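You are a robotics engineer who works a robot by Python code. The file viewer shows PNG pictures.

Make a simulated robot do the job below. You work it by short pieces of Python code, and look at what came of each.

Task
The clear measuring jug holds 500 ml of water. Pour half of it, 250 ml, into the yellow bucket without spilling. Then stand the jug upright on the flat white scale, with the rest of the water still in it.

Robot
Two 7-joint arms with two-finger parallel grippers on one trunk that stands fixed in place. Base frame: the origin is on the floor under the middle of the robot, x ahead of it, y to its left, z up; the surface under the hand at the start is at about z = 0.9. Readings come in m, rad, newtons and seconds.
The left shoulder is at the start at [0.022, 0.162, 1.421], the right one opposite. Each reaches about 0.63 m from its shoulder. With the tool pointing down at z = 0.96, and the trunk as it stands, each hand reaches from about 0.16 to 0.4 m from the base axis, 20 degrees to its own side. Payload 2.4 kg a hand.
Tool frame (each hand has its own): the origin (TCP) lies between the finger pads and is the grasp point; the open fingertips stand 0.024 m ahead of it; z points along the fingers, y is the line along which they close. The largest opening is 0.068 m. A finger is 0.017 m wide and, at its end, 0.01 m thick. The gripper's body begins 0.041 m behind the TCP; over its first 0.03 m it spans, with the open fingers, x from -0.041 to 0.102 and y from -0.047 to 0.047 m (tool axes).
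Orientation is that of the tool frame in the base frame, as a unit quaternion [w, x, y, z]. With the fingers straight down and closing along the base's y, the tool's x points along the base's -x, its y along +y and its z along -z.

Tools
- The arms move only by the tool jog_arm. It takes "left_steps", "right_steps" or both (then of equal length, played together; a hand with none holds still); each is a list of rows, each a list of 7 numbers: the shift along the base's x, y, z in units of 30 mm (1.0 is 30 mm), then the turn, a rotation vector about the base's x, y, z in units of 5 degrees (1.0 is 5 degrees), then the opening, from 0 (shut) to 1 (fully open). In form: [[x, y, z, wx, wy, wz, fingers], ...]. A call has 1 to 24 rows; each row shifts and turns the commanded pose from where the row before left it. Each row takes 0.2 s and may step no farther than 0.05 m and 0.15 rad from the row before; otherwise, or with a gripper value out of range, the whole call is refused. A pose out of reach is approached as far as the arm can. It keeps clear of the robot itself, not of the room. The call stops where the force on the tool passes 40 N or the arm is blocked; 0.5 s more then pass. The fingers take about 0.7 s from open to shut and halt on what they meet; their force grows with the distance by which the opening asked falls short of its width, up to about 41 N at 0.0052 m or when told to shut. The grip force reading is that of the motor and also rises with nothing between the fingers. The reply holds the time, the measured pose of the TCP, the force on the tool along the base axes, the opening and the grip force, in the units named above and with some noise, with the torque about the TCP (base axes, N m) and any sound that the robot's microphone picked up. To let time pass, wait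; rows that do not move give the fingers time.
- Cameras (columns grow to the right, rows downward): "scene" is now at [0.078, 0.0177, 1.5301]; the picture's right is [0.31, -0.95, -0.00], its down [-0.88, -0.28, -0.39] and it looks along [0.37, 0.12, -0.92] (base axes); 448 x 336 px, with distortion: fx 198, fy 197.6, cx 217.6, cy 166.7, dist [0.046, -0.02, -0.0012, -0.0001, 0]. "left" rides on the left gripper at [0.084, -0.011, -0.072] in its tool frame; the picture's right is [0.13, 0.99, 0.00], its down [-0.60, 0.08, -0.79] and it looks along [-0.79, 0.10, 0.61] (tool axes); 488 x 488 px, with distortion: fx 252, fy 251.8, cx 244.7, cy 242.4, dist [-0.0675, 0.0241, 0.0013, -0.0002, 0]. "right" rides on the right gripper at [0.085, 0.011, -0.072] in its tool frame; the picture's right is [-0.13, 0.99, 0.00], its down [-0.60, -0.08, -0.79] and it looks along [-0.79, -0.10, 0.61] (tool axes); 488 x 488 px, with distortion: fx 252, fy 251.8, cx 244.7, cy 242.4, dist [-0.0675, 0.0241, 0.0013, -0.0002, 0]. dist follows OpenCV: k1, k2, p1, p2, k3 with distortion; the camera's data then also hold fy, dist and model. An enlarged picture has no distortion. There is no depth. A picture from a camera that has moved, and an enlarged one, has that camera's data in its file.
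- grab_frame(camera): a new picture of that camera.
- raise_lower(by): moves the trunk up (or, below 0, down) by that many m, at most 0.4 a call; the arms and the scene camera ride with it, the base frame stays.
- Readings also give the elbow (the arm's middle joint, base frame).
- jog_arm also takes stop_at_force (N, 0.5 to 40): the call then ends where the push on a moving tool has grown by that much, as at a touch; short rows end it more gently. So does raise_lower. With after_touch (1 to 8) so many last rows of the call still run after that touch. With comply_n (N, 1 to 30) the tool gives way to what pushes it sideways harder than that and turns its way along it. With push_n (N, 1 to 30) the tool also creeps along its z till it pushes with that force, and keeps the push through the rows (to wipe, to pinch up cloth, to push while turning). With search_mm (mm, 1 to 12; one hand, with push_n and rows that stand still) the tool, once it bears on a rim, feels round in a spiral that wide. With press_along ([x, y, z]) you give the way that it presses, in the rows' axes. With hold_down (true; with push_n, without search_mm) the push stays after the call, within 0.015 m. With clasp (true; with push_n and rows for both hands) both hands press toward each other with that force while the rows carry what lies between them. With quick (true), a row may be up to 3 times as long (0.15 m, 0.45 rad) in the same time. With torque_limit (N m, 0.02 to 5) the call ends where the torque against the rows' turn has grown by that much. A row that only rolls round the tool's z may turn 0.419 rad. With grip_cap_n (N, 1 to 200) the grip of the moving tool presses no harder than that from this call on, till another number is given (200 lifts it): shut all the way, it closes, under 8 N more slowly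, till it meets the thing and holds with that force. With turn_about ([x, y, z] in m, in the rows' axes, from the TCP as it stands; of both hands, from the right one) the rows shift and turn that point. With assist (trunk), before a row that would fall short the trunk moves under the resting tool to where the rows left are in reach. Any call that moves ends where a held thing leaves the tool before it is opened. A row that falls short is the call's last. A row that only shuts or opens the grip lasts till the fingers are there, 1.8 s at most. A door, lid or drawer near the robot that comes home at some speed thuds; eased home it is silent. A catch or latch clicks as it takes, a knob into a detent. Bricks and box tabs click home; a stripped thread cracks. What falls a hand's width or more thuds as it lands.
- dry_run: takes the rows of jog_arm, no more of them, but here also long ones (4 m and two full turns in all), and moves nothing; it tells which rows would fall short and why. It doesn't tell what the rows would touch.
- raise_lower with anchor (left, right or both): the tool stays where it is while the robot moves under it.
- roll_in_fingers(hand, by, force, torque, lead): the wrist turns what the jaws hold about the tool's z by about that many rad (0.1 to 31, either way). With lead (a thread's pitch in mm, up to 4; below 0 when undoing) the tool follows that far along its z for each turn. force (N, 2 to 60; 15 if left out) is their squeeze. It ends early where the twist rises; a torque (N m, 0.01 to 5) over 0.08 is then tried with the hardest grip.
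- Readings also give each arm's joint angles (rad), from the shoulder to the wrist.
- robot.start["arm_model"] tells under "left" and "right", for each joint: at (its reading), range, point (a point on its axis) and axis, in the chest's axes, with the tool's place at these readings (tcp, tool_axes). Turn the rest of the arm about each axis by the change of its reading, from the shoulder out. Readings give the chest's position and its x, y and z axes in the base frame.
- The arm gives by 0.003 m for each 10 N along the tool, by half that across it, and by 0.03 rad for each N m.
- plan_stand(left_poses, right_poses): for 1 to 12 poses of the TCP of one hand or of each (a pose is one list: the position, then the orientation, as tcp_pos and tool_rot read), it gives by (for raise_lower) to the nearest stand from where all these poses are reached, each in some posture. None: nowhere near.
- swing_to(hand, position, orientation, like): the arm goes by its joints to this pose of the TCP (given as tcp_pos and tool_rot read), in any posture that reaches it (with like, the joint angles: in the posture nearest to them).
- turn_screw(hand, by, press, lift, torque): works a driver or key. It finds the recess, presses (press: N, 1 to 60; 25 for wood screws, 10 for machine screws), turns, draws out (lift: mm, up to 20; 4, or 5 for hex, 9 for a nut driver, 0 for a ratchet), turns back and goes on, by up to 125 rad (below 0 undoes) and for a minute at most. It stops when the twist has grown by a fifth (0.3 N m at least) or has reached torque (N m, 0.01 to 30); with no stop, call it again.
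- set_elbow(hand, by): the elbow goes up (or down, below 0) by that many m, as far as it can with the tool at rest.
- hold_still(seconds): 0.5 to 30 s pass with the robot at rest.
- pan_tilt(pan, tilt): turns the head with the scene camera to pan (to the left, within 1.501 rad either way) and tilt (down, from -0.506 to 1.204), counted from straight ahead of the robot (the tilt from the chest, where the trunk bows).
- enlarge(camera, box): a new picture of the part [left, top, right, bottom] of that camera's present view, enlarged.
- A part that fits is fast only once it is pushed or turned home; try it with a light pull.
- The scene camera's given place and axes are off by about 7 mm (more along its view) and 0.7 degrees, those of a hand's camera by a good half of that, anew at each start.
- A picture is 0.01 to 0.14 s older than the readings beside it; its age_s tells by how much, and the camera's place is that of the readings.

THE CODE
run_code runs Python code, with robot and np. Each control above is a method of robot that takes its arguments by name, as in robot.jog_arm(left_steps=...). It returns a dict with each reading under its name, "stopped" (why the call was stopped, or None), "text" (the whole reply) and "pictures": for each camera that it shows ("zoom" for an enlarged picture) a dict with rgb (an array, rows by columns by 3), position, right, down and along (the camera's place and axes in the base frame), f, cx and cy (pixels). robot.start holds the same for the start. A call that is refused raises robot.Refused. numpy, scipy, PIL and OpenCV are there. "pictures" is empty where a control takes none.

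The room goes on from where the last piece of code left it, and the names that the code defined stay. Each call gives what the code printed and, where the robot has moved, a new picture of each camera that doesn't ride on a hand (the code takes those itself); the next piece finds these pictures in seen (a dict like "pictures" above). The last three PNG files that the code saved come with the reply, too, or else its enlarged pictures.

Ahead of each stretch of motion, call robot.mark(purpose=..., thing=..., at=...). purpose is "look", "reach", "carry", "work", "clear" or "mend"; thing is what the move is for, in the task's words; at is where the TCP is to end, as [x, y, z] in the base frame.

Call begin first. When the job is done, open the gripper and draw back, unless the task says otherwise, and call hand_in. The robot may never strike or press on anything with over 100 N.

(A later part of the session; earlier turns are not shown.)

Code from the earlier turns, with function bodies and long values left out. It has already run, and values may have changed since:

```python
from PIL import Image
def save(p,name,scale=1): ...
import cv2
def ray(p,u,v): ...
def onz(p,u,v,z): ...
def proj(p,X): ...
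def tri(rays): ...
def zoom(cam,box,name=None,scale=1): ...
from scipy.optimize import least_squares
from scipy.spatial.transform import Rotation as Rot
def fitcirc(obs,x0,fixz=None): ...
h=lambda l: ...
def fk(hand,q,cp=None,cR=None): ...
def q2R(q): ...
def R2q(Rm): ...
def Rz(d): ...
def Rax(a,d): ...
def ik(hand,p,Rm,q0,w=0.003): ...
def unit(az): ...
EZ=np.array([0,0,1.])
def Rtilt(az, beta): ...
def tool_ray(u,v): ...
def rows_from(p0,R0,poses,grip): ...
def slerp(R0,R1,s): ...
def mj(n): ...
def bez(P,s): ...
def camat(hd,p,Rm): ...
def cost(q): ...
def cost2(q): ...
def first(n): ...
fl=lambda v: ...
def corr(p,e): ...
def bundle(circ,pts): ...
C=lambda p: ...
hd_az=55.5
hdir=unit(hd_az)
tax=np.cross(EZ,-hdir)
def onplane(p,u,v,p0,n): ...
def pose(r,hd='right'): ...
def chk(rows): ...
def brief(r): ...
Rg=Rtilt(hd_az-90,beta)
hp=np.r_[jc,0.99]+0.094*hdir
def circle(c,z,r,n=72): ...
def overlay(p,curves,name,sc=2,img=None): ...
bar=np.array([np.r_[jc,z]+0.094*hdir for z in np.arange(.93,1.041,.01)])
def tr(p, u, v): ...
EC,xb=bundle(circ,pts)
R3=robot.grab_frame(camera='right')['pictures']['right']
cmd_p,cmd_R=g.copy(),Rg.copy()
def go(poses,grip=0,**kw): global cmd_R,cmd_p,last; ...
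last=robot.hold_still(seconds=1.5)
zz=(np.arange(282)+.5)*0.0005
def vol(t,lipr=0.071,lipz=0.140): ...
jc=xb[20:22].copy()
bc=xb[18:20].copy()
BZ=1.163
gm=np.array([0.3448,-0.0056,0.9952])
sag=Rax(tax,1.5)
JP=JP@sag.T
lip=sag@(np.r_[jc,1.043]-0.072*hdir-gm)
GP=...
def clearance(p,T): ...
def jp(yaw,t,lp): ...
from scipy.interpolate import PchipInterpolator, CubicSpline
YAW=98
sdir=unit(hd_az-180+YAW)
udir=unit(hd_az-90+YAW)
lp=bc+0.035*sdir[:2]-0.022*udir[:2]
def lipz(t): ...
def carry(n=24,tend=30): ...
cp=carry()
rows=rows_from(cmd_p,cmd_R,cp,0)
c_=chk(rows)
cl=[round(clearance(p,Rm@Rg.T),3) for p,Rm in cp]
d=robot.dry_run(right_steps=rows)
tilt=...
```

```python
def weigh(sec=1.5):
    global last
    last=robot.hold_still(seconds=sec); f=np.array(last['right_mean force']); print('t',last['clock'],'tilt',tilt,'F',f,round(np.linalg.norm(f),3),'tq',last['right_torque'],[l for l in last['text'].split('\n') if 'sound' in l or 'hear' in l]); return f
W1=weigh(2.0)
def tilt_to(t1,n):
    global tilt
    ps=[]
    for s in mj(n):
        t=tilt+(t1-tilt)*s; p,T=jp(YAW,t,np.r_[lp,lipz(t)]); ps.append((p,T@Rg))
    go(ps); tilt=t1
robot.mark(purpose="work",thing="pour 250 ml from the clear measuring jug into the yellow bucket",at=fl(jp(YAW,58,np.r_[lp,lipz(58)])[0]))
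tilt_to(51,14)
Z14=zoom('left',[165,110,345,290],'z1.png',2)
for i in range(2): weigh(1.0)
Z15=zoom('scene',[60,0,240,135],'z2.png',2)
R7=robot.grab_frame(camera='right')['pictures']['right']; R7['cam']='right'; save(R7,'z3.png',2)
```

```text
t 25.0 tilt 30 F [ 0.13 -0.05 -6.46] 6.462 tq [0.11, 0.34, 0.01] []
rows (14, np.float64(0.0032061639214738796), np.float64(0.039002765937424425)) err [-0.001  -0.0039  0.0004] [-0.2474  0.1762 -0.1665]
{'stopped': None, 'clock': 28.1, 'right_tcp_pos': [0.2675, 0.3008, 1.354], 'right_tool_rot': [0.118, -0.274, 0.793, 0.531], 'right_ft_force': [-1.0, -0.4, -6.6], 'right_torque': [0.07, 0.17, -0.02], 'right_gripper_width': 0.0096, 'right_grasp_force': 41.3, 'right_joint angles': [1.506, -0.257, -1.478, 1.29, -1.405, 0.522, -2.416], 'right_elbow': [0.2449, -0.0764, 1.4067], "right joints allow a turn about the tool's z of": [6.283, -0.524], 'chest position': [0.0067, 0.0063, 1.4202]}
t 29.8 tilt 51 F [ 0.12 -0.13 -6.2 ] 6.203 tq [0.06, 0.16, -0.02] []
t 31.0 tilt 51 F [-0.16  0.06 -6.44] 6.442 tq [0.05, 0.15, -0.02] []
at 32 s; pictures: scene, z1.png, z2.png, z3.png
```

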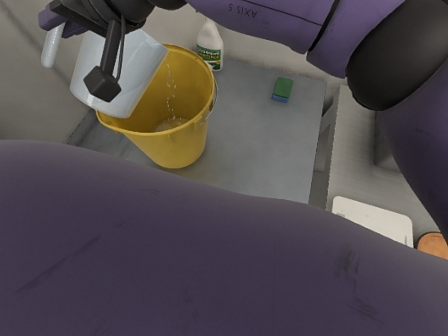

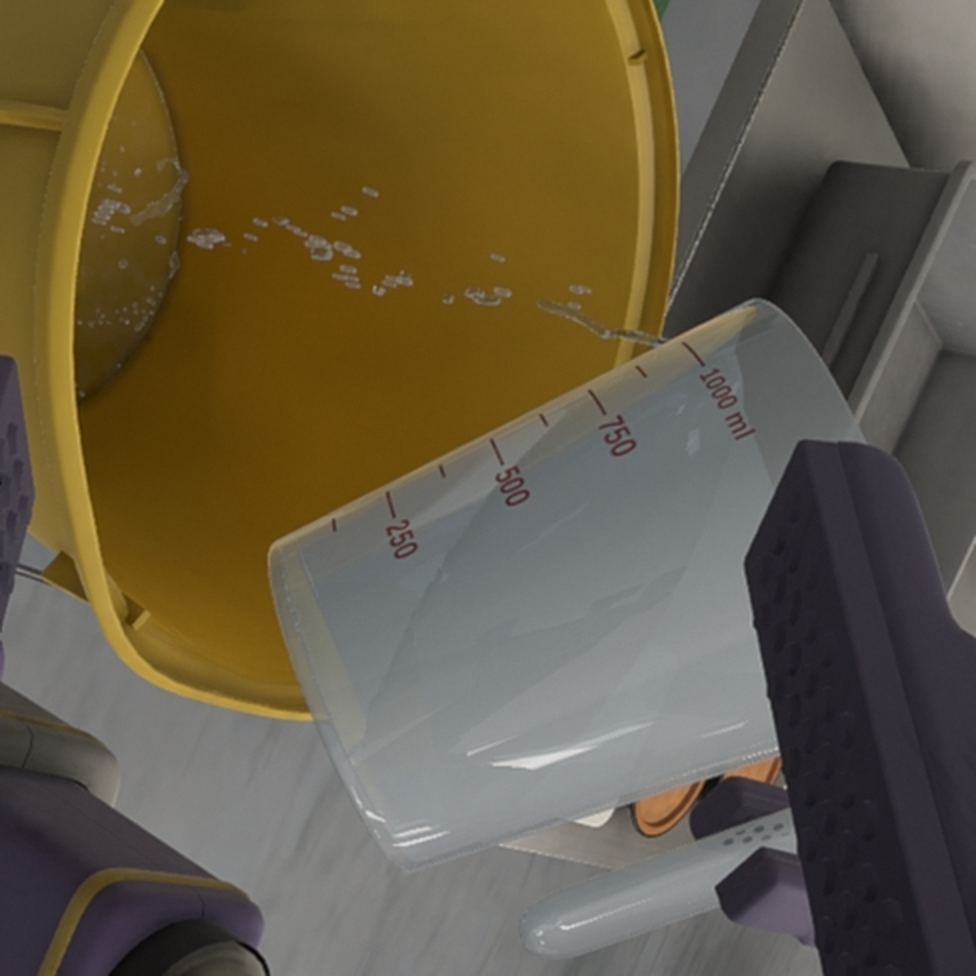

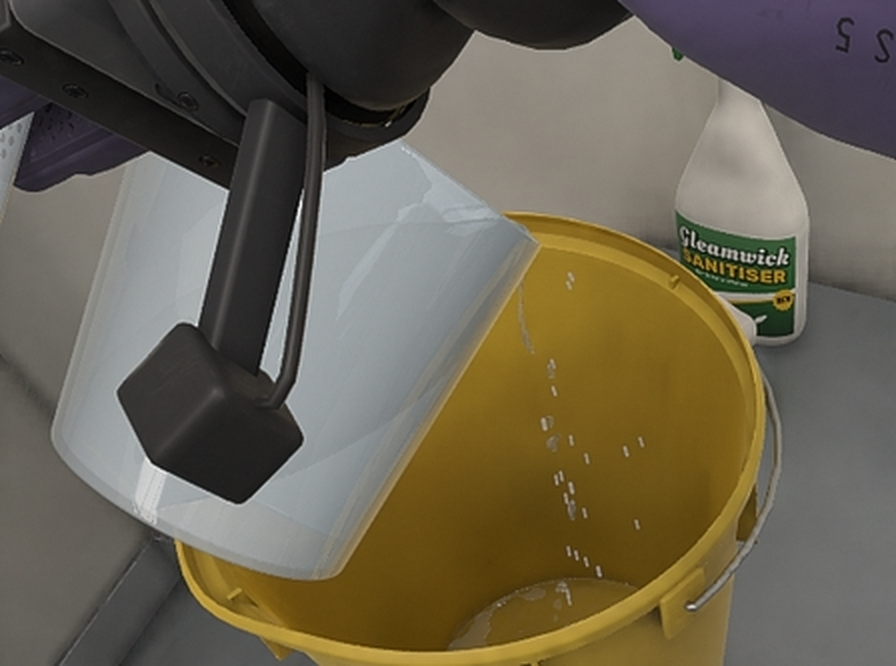

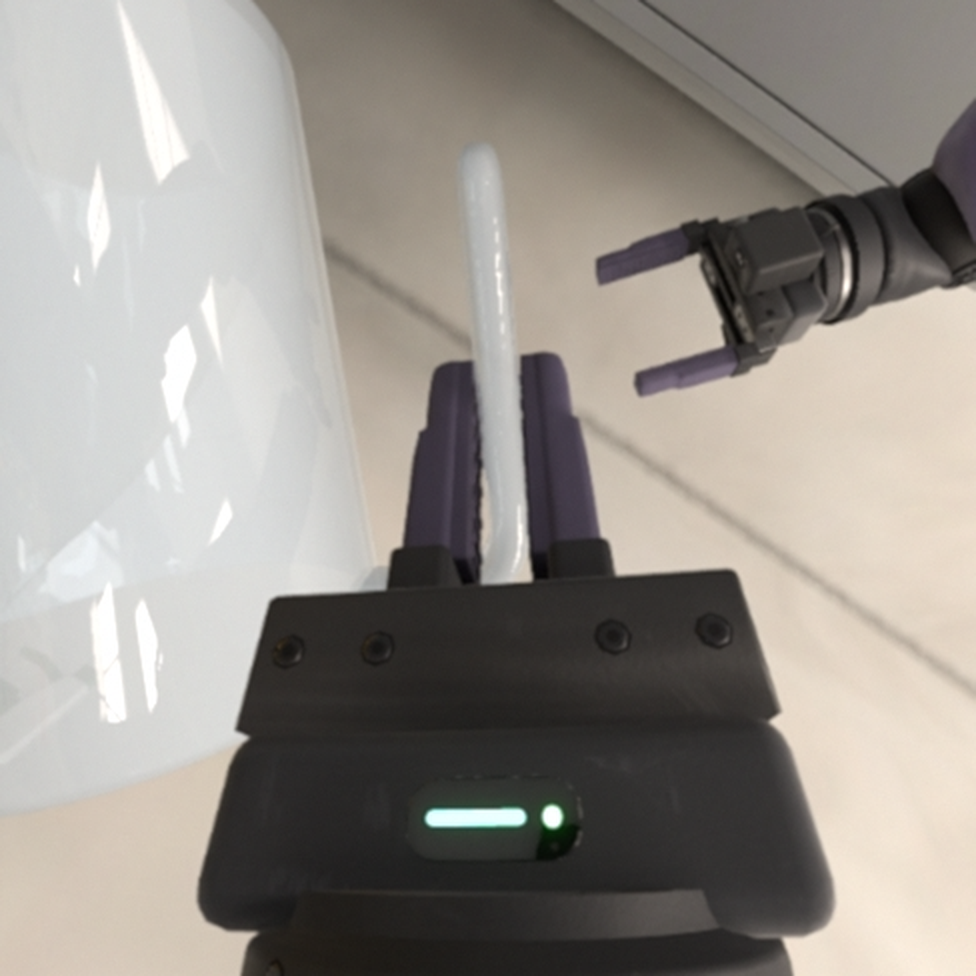

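```python
log=[(29.3,1,6.2),(30.5,1,6.44)]
tilt_to(57,7); t57=last['clock']
for i in range(4):
    f=weigh(1.0); log.append((last['clock']-0.5,1,-f[2]))
Z14=zoom('left',[165,110,345,290],'z1.png',2)
```

```text
rows (7, np.float64(0.00243773037202059), np.float64(0.02228729482138533)) err [-0.0024 -0.0018  0.0003] [ 0.2103 -0.1701 -0.0317]
{'stopped': None, 'clock': 36.4, 'right_tcp_pos': [0.2764, 0.2978, 1.3538], 'right_tool_rot': [0.09, -0.248, 0.782, 0.564], 'right_ft_force': [-0.7, -0.9, -5.1], 'right_torque': [0.06, 0.11, 0.01], 'right_gripper_width': 0.0096, 'right_grasp_force': 40.9, 'right_joint angles': [1.421, -0.248, -1.405, 1.244, -1.319, 0.552, -2.531], 'right_elbow': [0.2469, -0.0796, 1.3896], "right joints allow a turn about the tool's z of": [6.283, -0.349], 'chest position': [0.0067, 0.0061, 1.4202]}
t 37.6 tilt 57 F [ 0.04 -0.12 -5.49] 5.491 tq [0.02, 0.11, 0.0] []
t 38.8 tilt 57 F [ 0.19  0.17 -4.91] 4.917 tq [0.0, 0.08, -0.02] []
t 39.9 tilt 57 F [ 0.24 -0.13 -4.82] 4.828 tq [0.01, 0.06, -0.01] []
t 41.1 tilt 57 F [-0.1   0.37 -4.58] 4.596 tq [0.0, 0.1, 0.03] []
at 42 s; pictures: scene, z1.png
```

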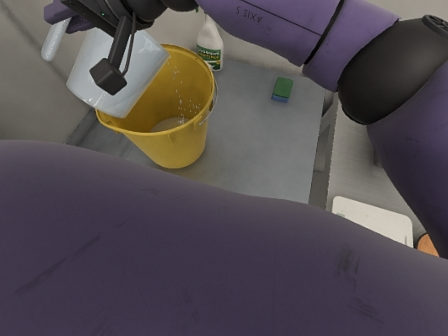

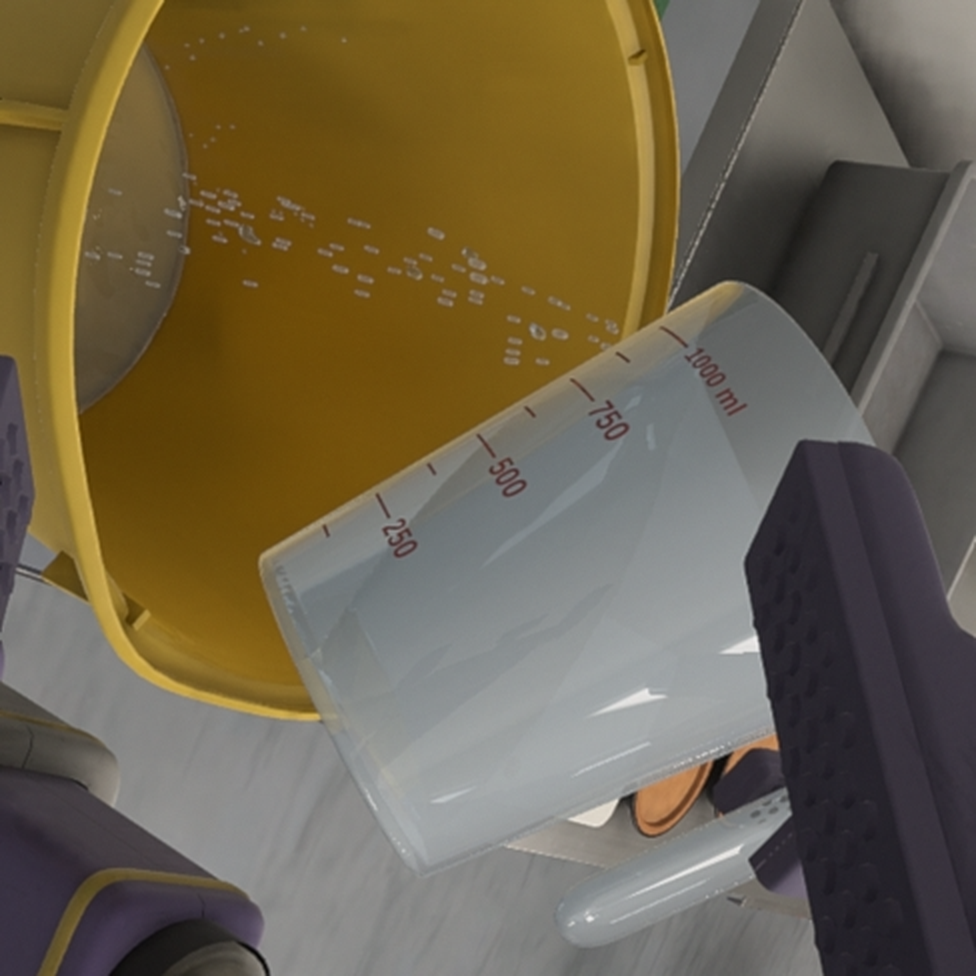

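```python
Wfull=6.475; Wt=Wfull-0.25*9.81
for i in range(2):
    f=weigh(2.0); log.append((last['clock']-1,2,-f[2]))
    if -f[2]<Wt+0.06:
        tilt_to(48,5); break
Z14=zoom('left',[165,110,345,290],'z1.png',2); Z14['cam']='left'; read14=last
```

```text
t 46.2 tilt 57 F [-0.21  0.14 -4.7 ] 4.707 tq [0.03, 0.05, -0.02] []
t 48.4 tilt 57 F [-0.01 -0.2  -4.44] 4.445 tq [0.06, 0.07, 0.0] []
at 49 s; pictures: scene, z1.png
```

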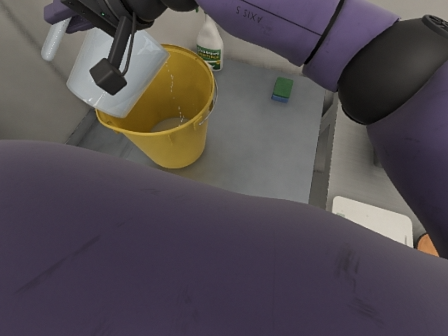

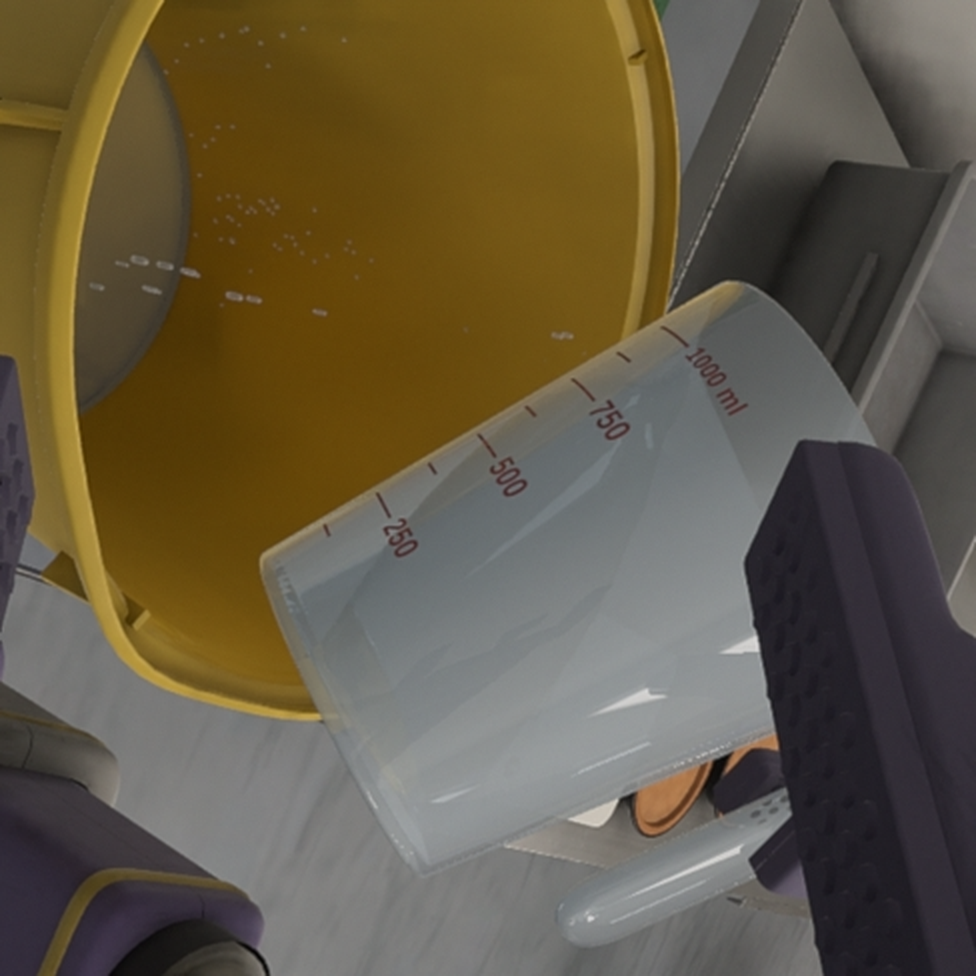

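```python
f=weigh(4.0); log.append((last['clock']-2,4,-f[2]))
Z16=zoom('left',[205,155,315,265]); Z16['cam']='left'; read16=last
def enh(p):
    im=p['rgb'].astype('uint8'); lab=cv2.cvtColor(im,cv2.COLOR_RGB2LAB); l=cv2.GaussianBlur(lab[...,0].astype(np.float32),(0,0),0.9)
    o=np.clip(128+(l-cv2.GaussianBlur(l,(0,0),12))*14,0,255).astype('uint8'); return np.dstack([o]*3)
Image.fromarray(enh(Z16)).resize((976,976),Image.LANCZOS).save('z1.png'); save(Z16,'z2.png',2)
```

```text
t 55.5 tilt 57 F [ 0.11 -0.03 -4.54] 4.541 tq [0.04, 0.06, -0.03] []
at 55 s; pictures: scene, z1.png, z2.png
```

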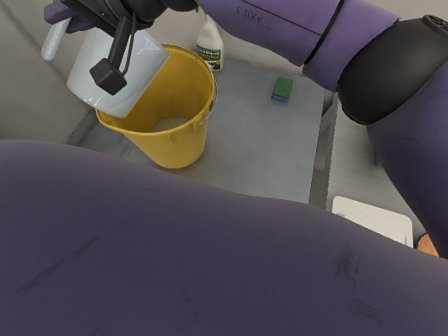

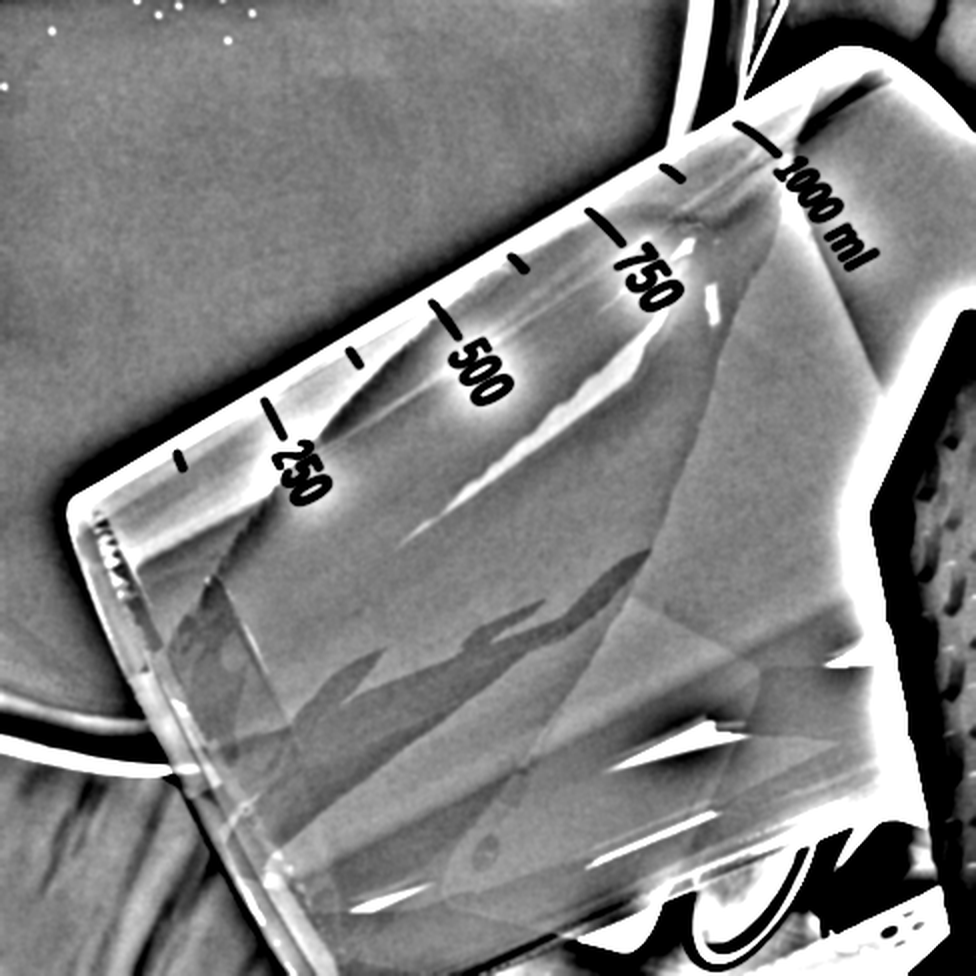

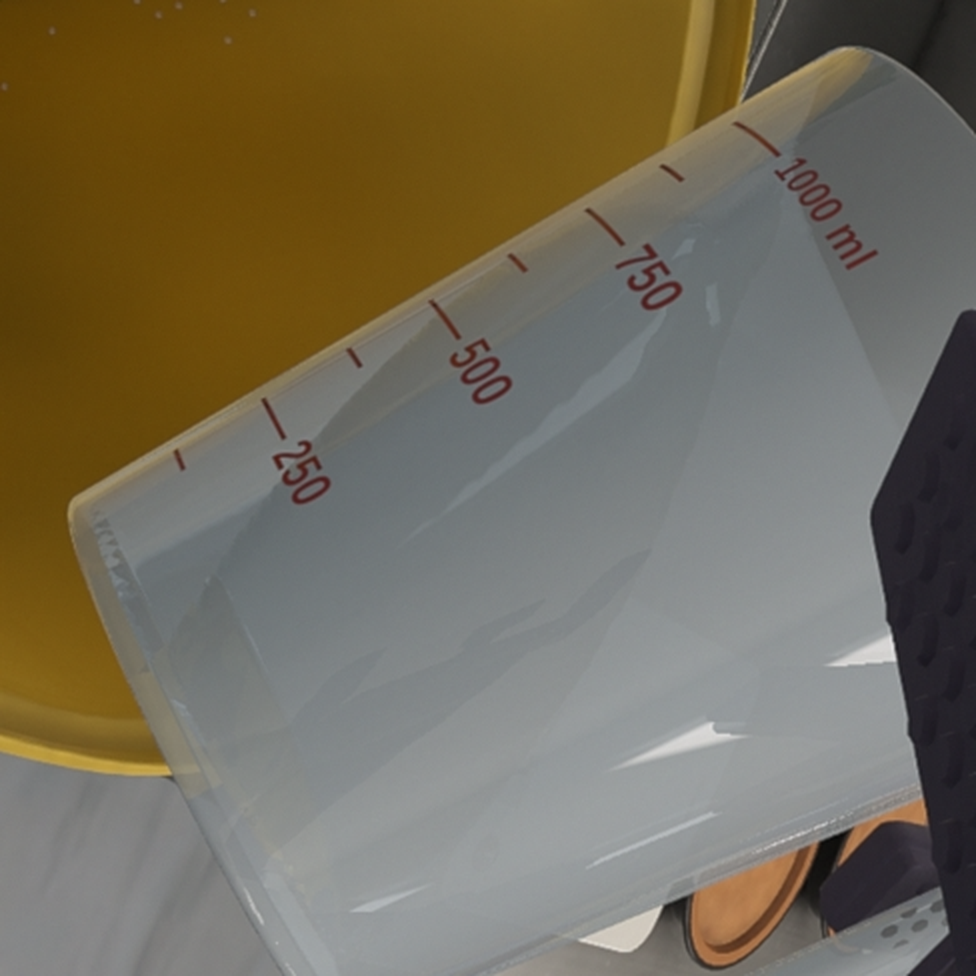

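```python
def visvol(Z,rd,near,far,marks,sil):
    pm,Rm=pose(rd); T=Rm@Rg.T@sag; o0=pm+T@(np.r_[jc,0.903]-gm); A0=T@np.stack([-hdir,np.cross(EZ,-hdir),EZ],1); cam=C(Z)
    r0=0.0478;k=(0.058-0.0478)/0.141
    def hit(o,d,r0,which):
        a=d[0]**2+d[1]**2-(k*d[2])**2; b=2*(o[0]*d[0]+o[1]*d[1]-k*d[2]*(r0+k*o[2])); c=o[0]**2+o[1]**2-(r0+k*o[2])**2
        return o+d*(-b+which*np.sqrt(max(b*b-4*a*c,0)))/(2*a)
    cum=np.cumsum(np.pi*(r0+k*zz)**2*0.0005*1e6)
    def frame(x): return o0+x[:3],Rot.from_rotvec(x[3:6]).as_matrix()@A0
    def res(x):
        O,A=frame(x); out=list(x[:3]/0.004)+list(x[3:6]/0.01)
        def lr(u,v): o,d=ray(cam,u/2,v/2); return A.T@(o-O),A.T@d
        for l,wh in ((near,-1),(far,1)):
            for uv in l: out.append(((A@hit(*lr(*uv),r0,wh))[2]-x[6])/0.0007)
        for ml,uv in marks.items(): out.append((hit(*lr(*uv),r0+0.002,-1)[2]-np.interp(ml,cum,zz))/0.001)
        for uv in sil:
            o,d=lr(*uv); ts=np.linspace(0.2,0.6,2000); X=o+ts[:,None]*d; out.append(np.min(np.hypot(X[:,0],X[:,1])-(r0+0.002+k*X[:,2]))/0.0005)
        return np.array(out)
    s=least_squares(res,np.r_[np.zeros(6),0.015],x_scale=0.01,diff_step=None); O,A=frame(s.x); n=A[2]
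    rr=r0+k*zz; s0=(n[2]*zz-s.x[6])/np.hypot(n[0],n[1]); a=np.clip(s0/rr,-1,1)
    print(s.x,'cost',round(s.cost,1),'tilt',np.degrees(np.arccos(n[2])),'vol',np.sum(rr**2*(np.arccos(a)-a*np.sqrt(1-a*a)))*500)
visvol(Z16,read16,[(165,650),(215,572),(250,520),(320,435),(380,370)],[(440,890),(500,805),(570,700),(630,598),(680,480),(730,330)],{125:(184,469),250:(284,439),375:(360,366),500:(459,338),750:(623,244),1000:(779,155)},[(150,453),(400,308),(600,192),(600,922),(850,828)])
```

```text
[-0.0008  0.0007  0.0006 -0.0098 -0.0061  0.0098  0.0159] cost 17.5 tilt 57.858802294074145 vol 292.3265554877805
at 55 s; pictures: none, as the robot has not moved
```

```python
tilt_to(59.4,3)
f=weigh(3.0); f=weigh(4.0)
Z17=zoom('left',[205,155,315,265]); Z17['cam']='left'; read17=last
Image.fromarray(enh(Z17)).resize((976,976),Image.LANCZOS).save('z1.png'); save(Z17,'z2.png',2)
```

```text
rows (3, np.float64(0.002403411801754683), np.float64(0.02016824913415664)) err [-0.0024 -0.0031  0.0006] [-0.2389  0.0996  0.1483]
{'stopped': None, 'clock': 56.4, 'right_tcp_pos': [0.2808, 0.2943, 1.3538], 'right_tool_rot': [0.074, -0.237, 0.781, 0.574], 'right_ft_force': [-0.5, -0.4, -3.9], 'right_torque': [0.02, 0.07, -0.01], 'right_gripper_width': 0.0097, 'right_grasp_force': 40.8, 'right_joint angles': [1.386, -0.243, -1.375, 1.222, -1.283, 0.579, -2.576], 'right_elbow': [0.2441, -0.0819, 1.3804], "right joints allow a turn about the tool's z of": [6.283, -0.349], 'chest position': [0.0064, 0.0068, 1.4205]}
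t 59.7 tilt 59.4 F [-0.01 -0.04 -4.18] 4.18 tq [-0.01, 0.08, 0.01] []
t 63.9 tilt 59.4 F [-0.01 -0.07 -4.27] 4.271 tq [0.0, 0.1, 0.02] []
at 64 s; pictures: scene, z1.png, z2.png
```

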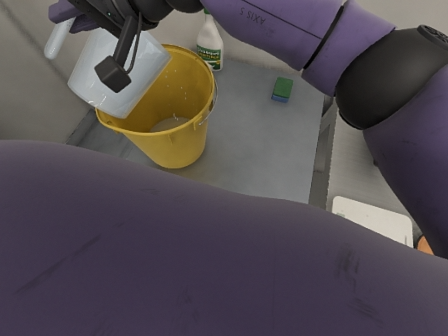

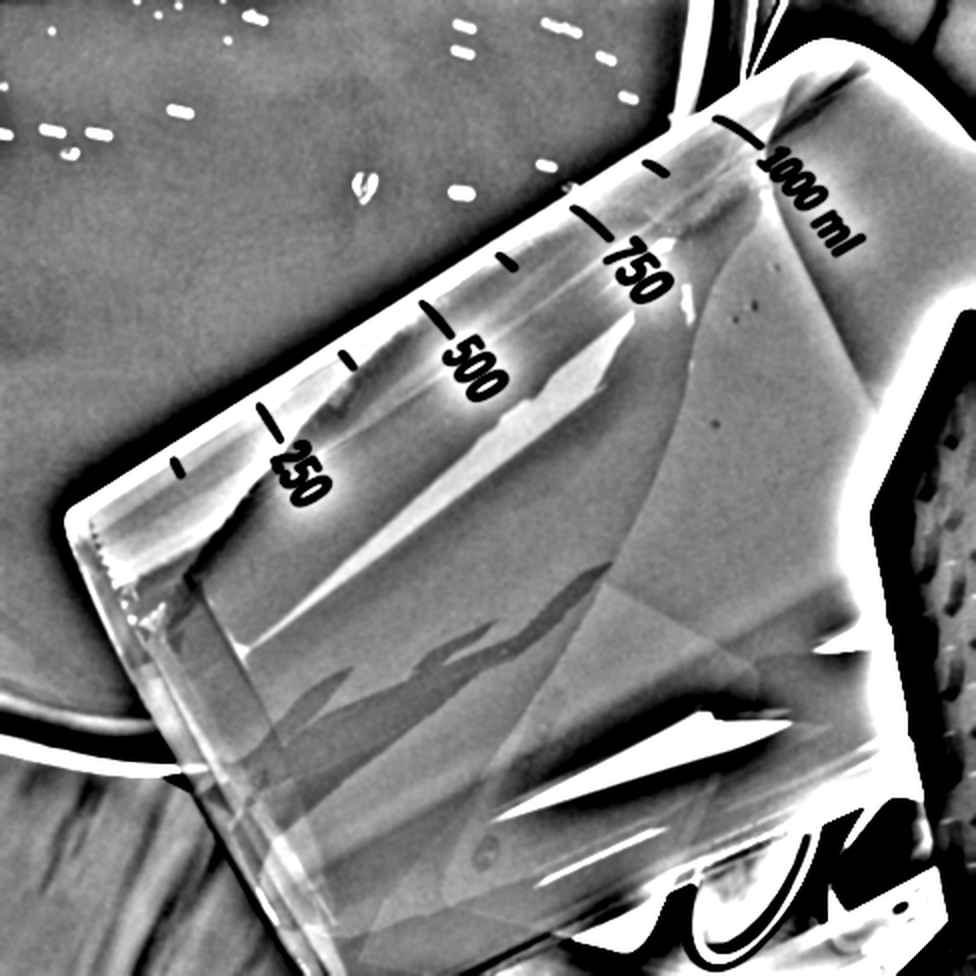

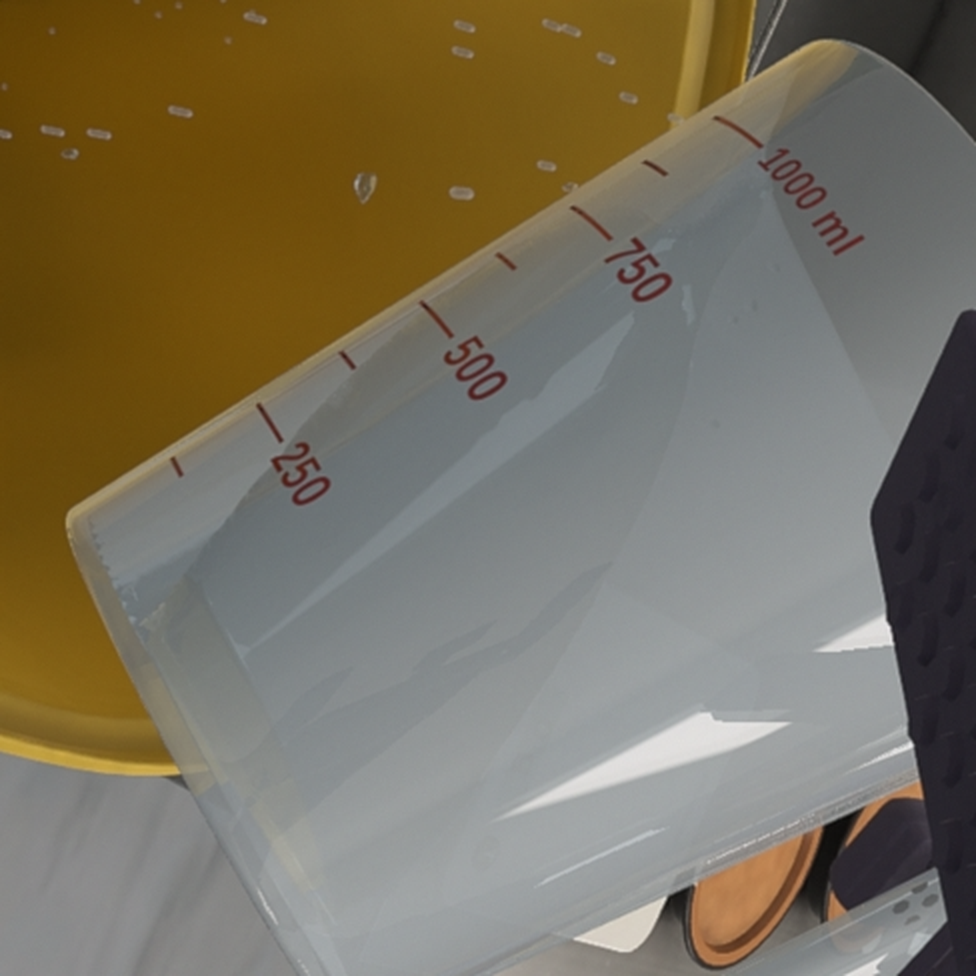

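```python
f=weigh(5.0)
visvol(Z17,read17,[(188,575),(210,540),(250,490),(300,425),(350,378)],[(487,778),(545,682),(605,582),(650,485),(690,360)],{125:(182,476),250:(281,440),375:(354,368),500:(452,336),750:(611,239),1000:(761,146)},[(150,460),(400,306),(600,172),(600,912),(850,806)])
Z18=zoom('left',[205,155,315,265]); Z18['cam']='left'; read18=last
Image.fromarray(enh(Z18)).resize((976,976),Image.LANCZOS).save('z1.png'); save(Z18,'z2.png',2)
```

```text
t 71.9 tilt 59.4 F [ 0.07  0.1  -3.98] 3.982 tq [0.01, 0.08, 0.01] []
[ 0.0005 -0.0017 -0.0029 -0.0087 -0.0042  0.0108  0.0095] cost 7.5 tilt 60.45055873741378 vol 245.42141881046237
at 72 s; pictures: scene, z1.png, z2.png
```

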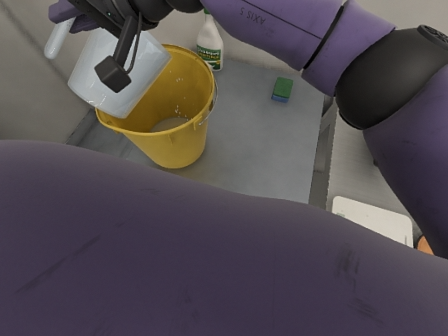

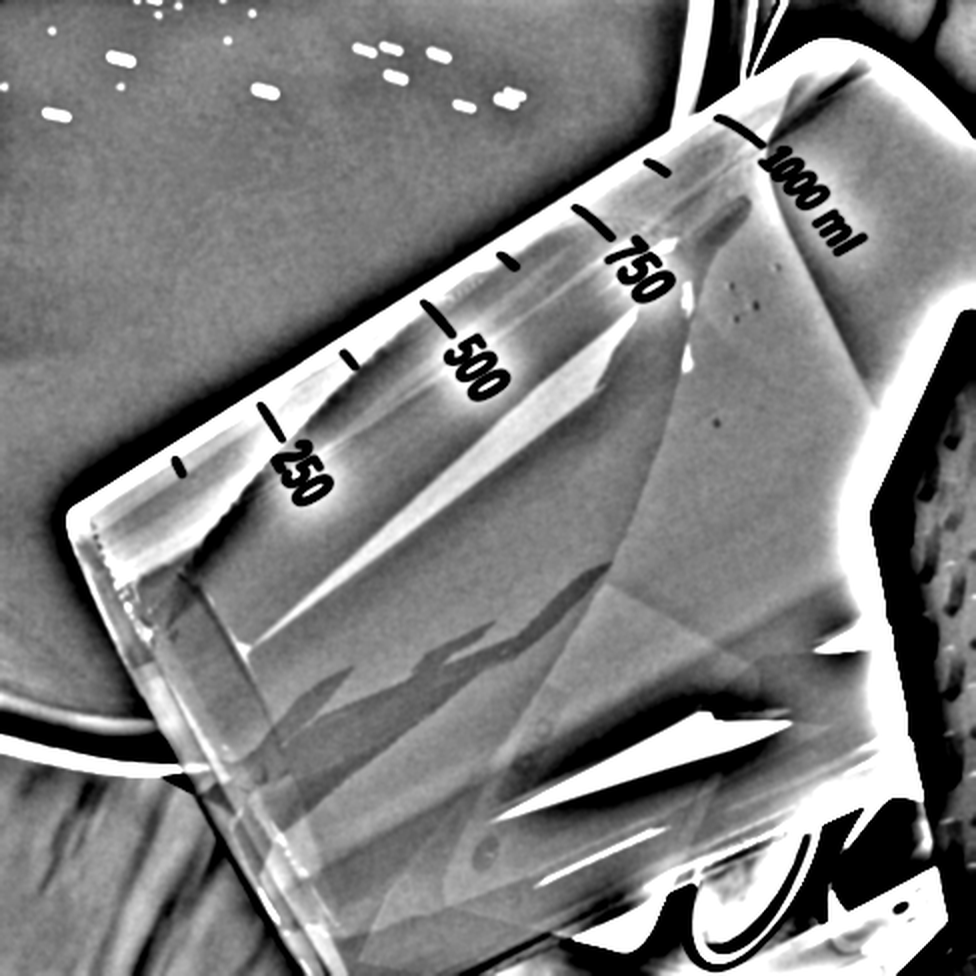

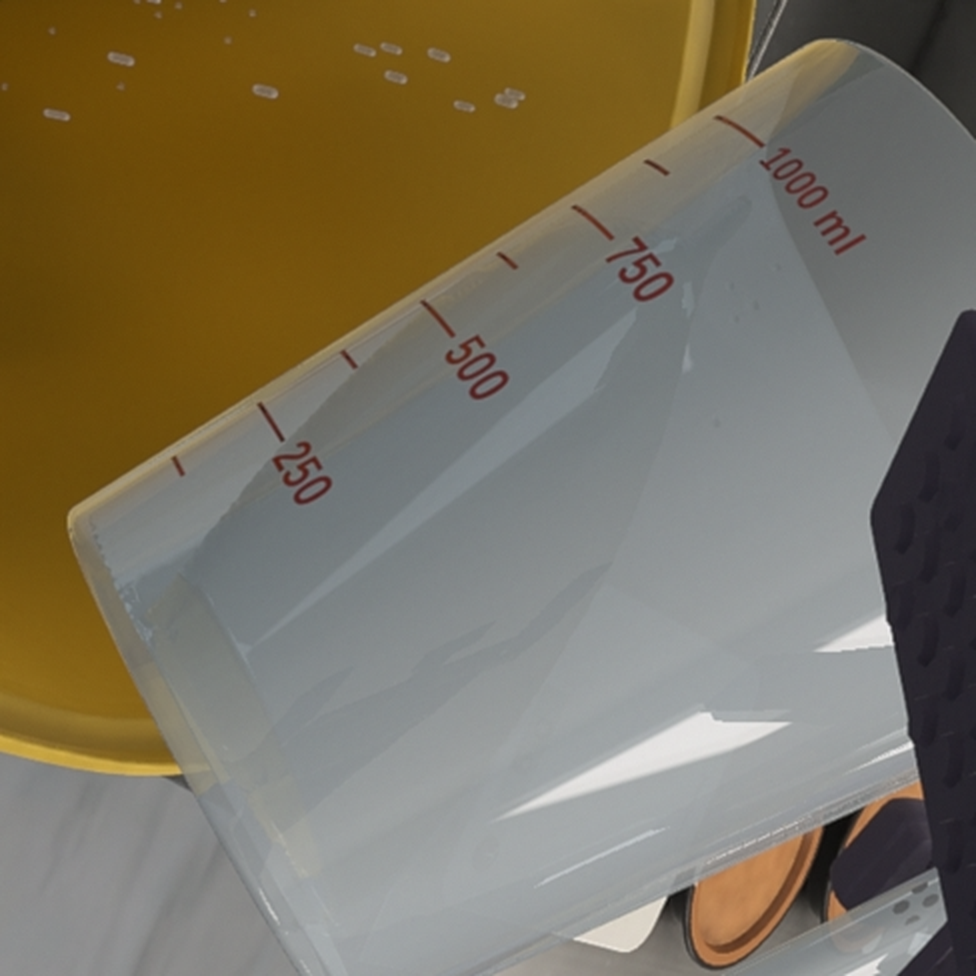

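```python
pu=np.array([0.275,0.265,1.345]); p_s=cmd_p.copy(); t_s=tilt; UP=-1.2
ps=[(p_s+(pu-p_s)*s**2,Rz(YAW)@Rax(tax,t_s+(UP-t_s)*s)@Rg) for s in mj(15)]
go(ps); tilt=UP
print(min(clearance(p,Rm@Rg.T) for p,Rm in ps))
f=weigh(3.0)
L4=robot.grab_frame(camera='left')['pictures']['left']; L4['cam']='left'; save(L4,'z3.png',2)
pm,Rm=pose(last); uv=proj(C(L4),pm+Rm@Rg.T@(np.r_[jc,0.945]-gm))[0]; print(uv)
Z19=zoom('left',[int(uv[0]-50),int(uv[1]-50),int(uv[0]+50),int(uv[1]+50)]); Z19['cam']='left'; read19=last
Image.fromarray(enh(Z19)).resize((976,976),Image.LANCZOS).save('z1.png'); save(Z19,'z2.png',2)
```

```text
rows (15, np.float64(0.004516729923027059), np.float64(0.10561026088912183)) err [-0.0007 -0.0025  0.0001] [0.03   0.345  0.0333]
{'stopped': None, 'clock': 76.5, 'right_tcp_pos': [0.2743, 0.2625, 1.3451], 'right_tool_rot': [0.362, -0.48, 0.769, 0.216], 'right_ft_force': [-0.2, 0.0, -4.2], 'right_torque': [0.12, 0.34, 0.0], 'right_gripper_width': 0.0097, 'right_grasp_force': 41.1, 'right_joint angles': [1.957, -0.267, -1.724, 1.592, -1.998, 0.75, -2.033], 'right_elbow': [0.2299, -0.0724, 1.4984], "right joints allow a turn about the tool's z of": [5.585, -1.047], 'chest position': [0.0061, 0.0065, 1.4205]}
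0.02833249189668435
t 79.5 tilt -1.2 F [ 0.04  0.1  -4.  ] 4.001 tq [0.15, 0.35, 0.03] []
[322.1808 204.3751]
at 79 s; pictures: scene, z3.png, z1.png, z2.png
```

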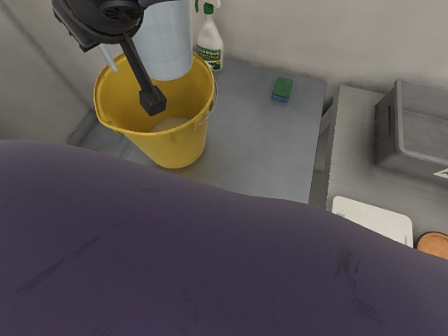

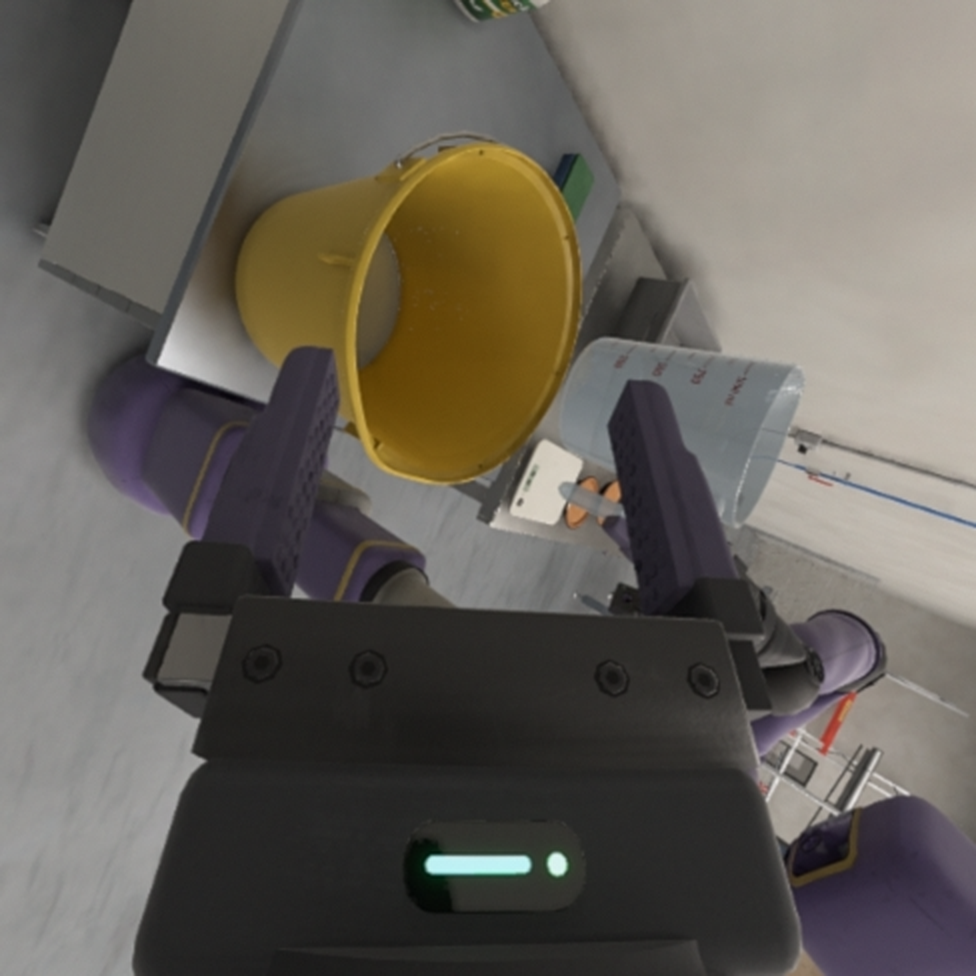

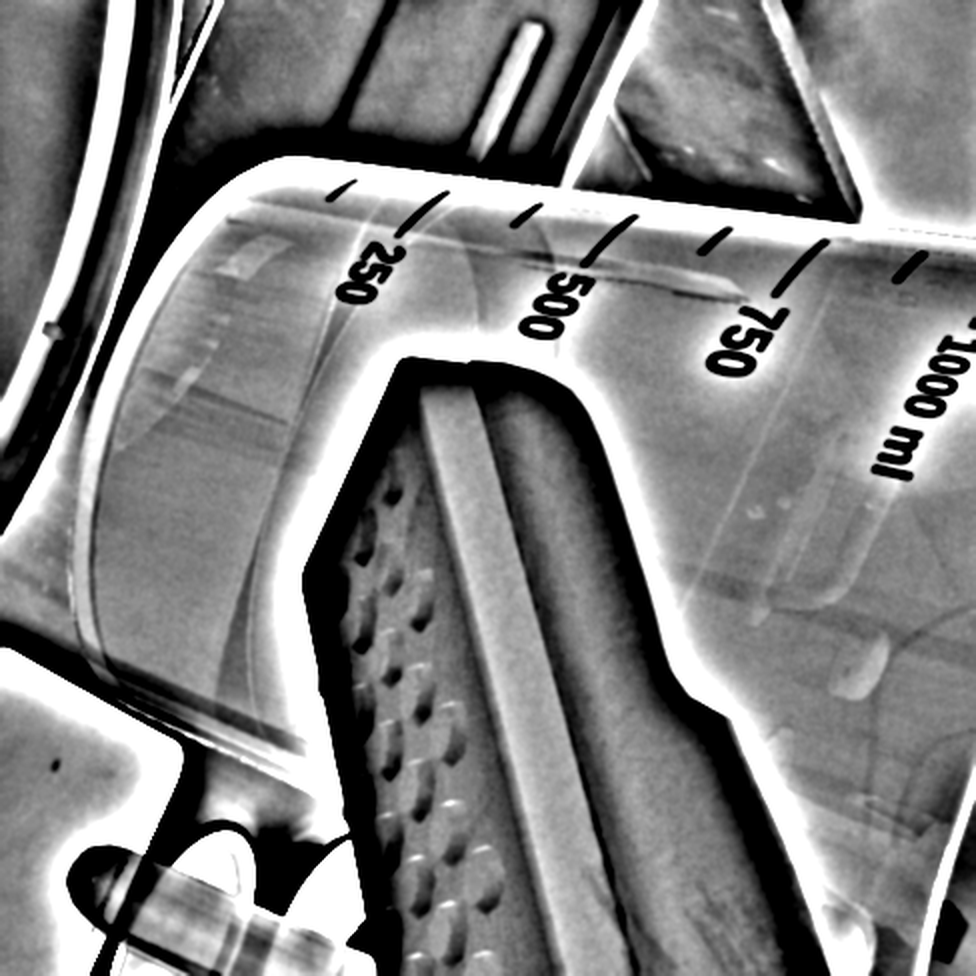

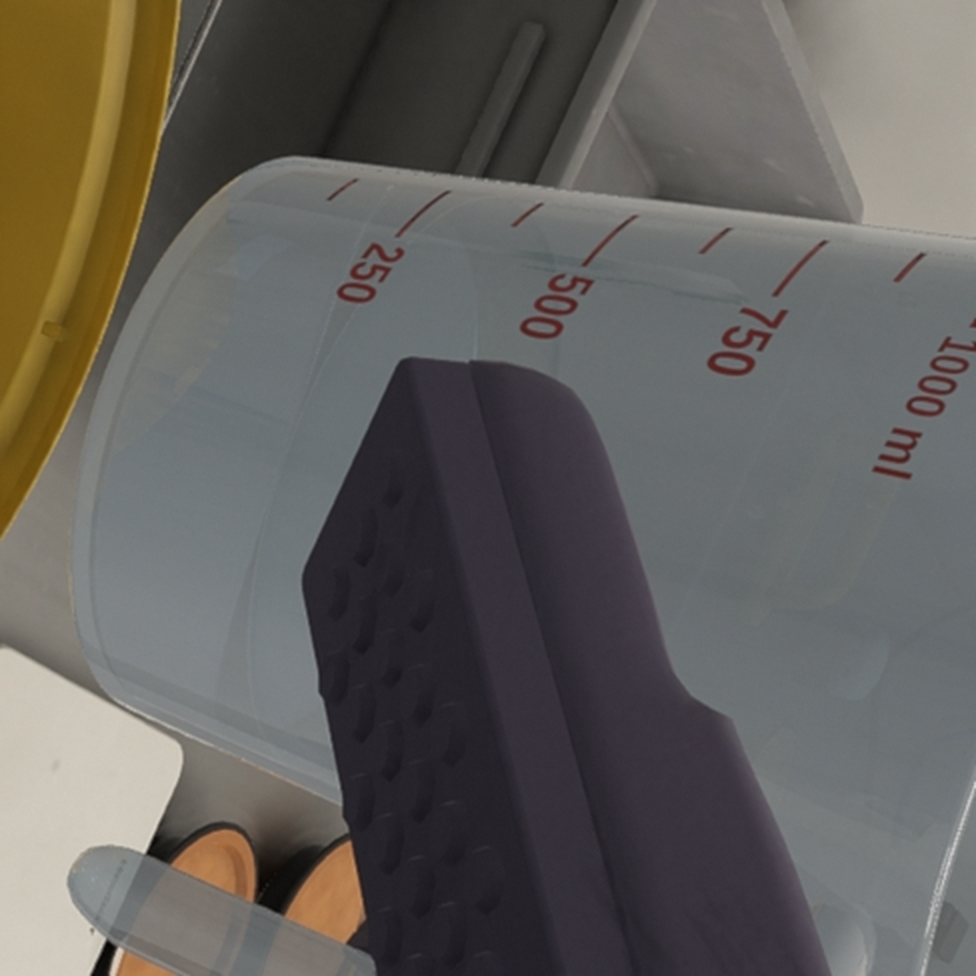

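```python
Z20=zoom('left',[232,200,314,282],'z1.png',2); Z20['cam']='left'
R8=robot.grab_frame(camera='right')['pictures']['right']; R8['cam']='right'
pm,Rm=pose(last)
def jugcurves(sg):
    cs=[circle(jc,1.045,.060,120),circle(jc,0.902,.049,120),bar]
    return [((c-hp)@Rax(tax,sg).T+hp-gm) for c in cs]
overlay(C(R3),[gm+c for c in jugcurves(0)],'z2.png')
overlay(C(R8),[pm+c@(Rm@Rg.T).T for c in jugcurves(2.0)],'z3.png')
```

```text
at 79 s; pictures: z1.png, z2.png, z3.png
```

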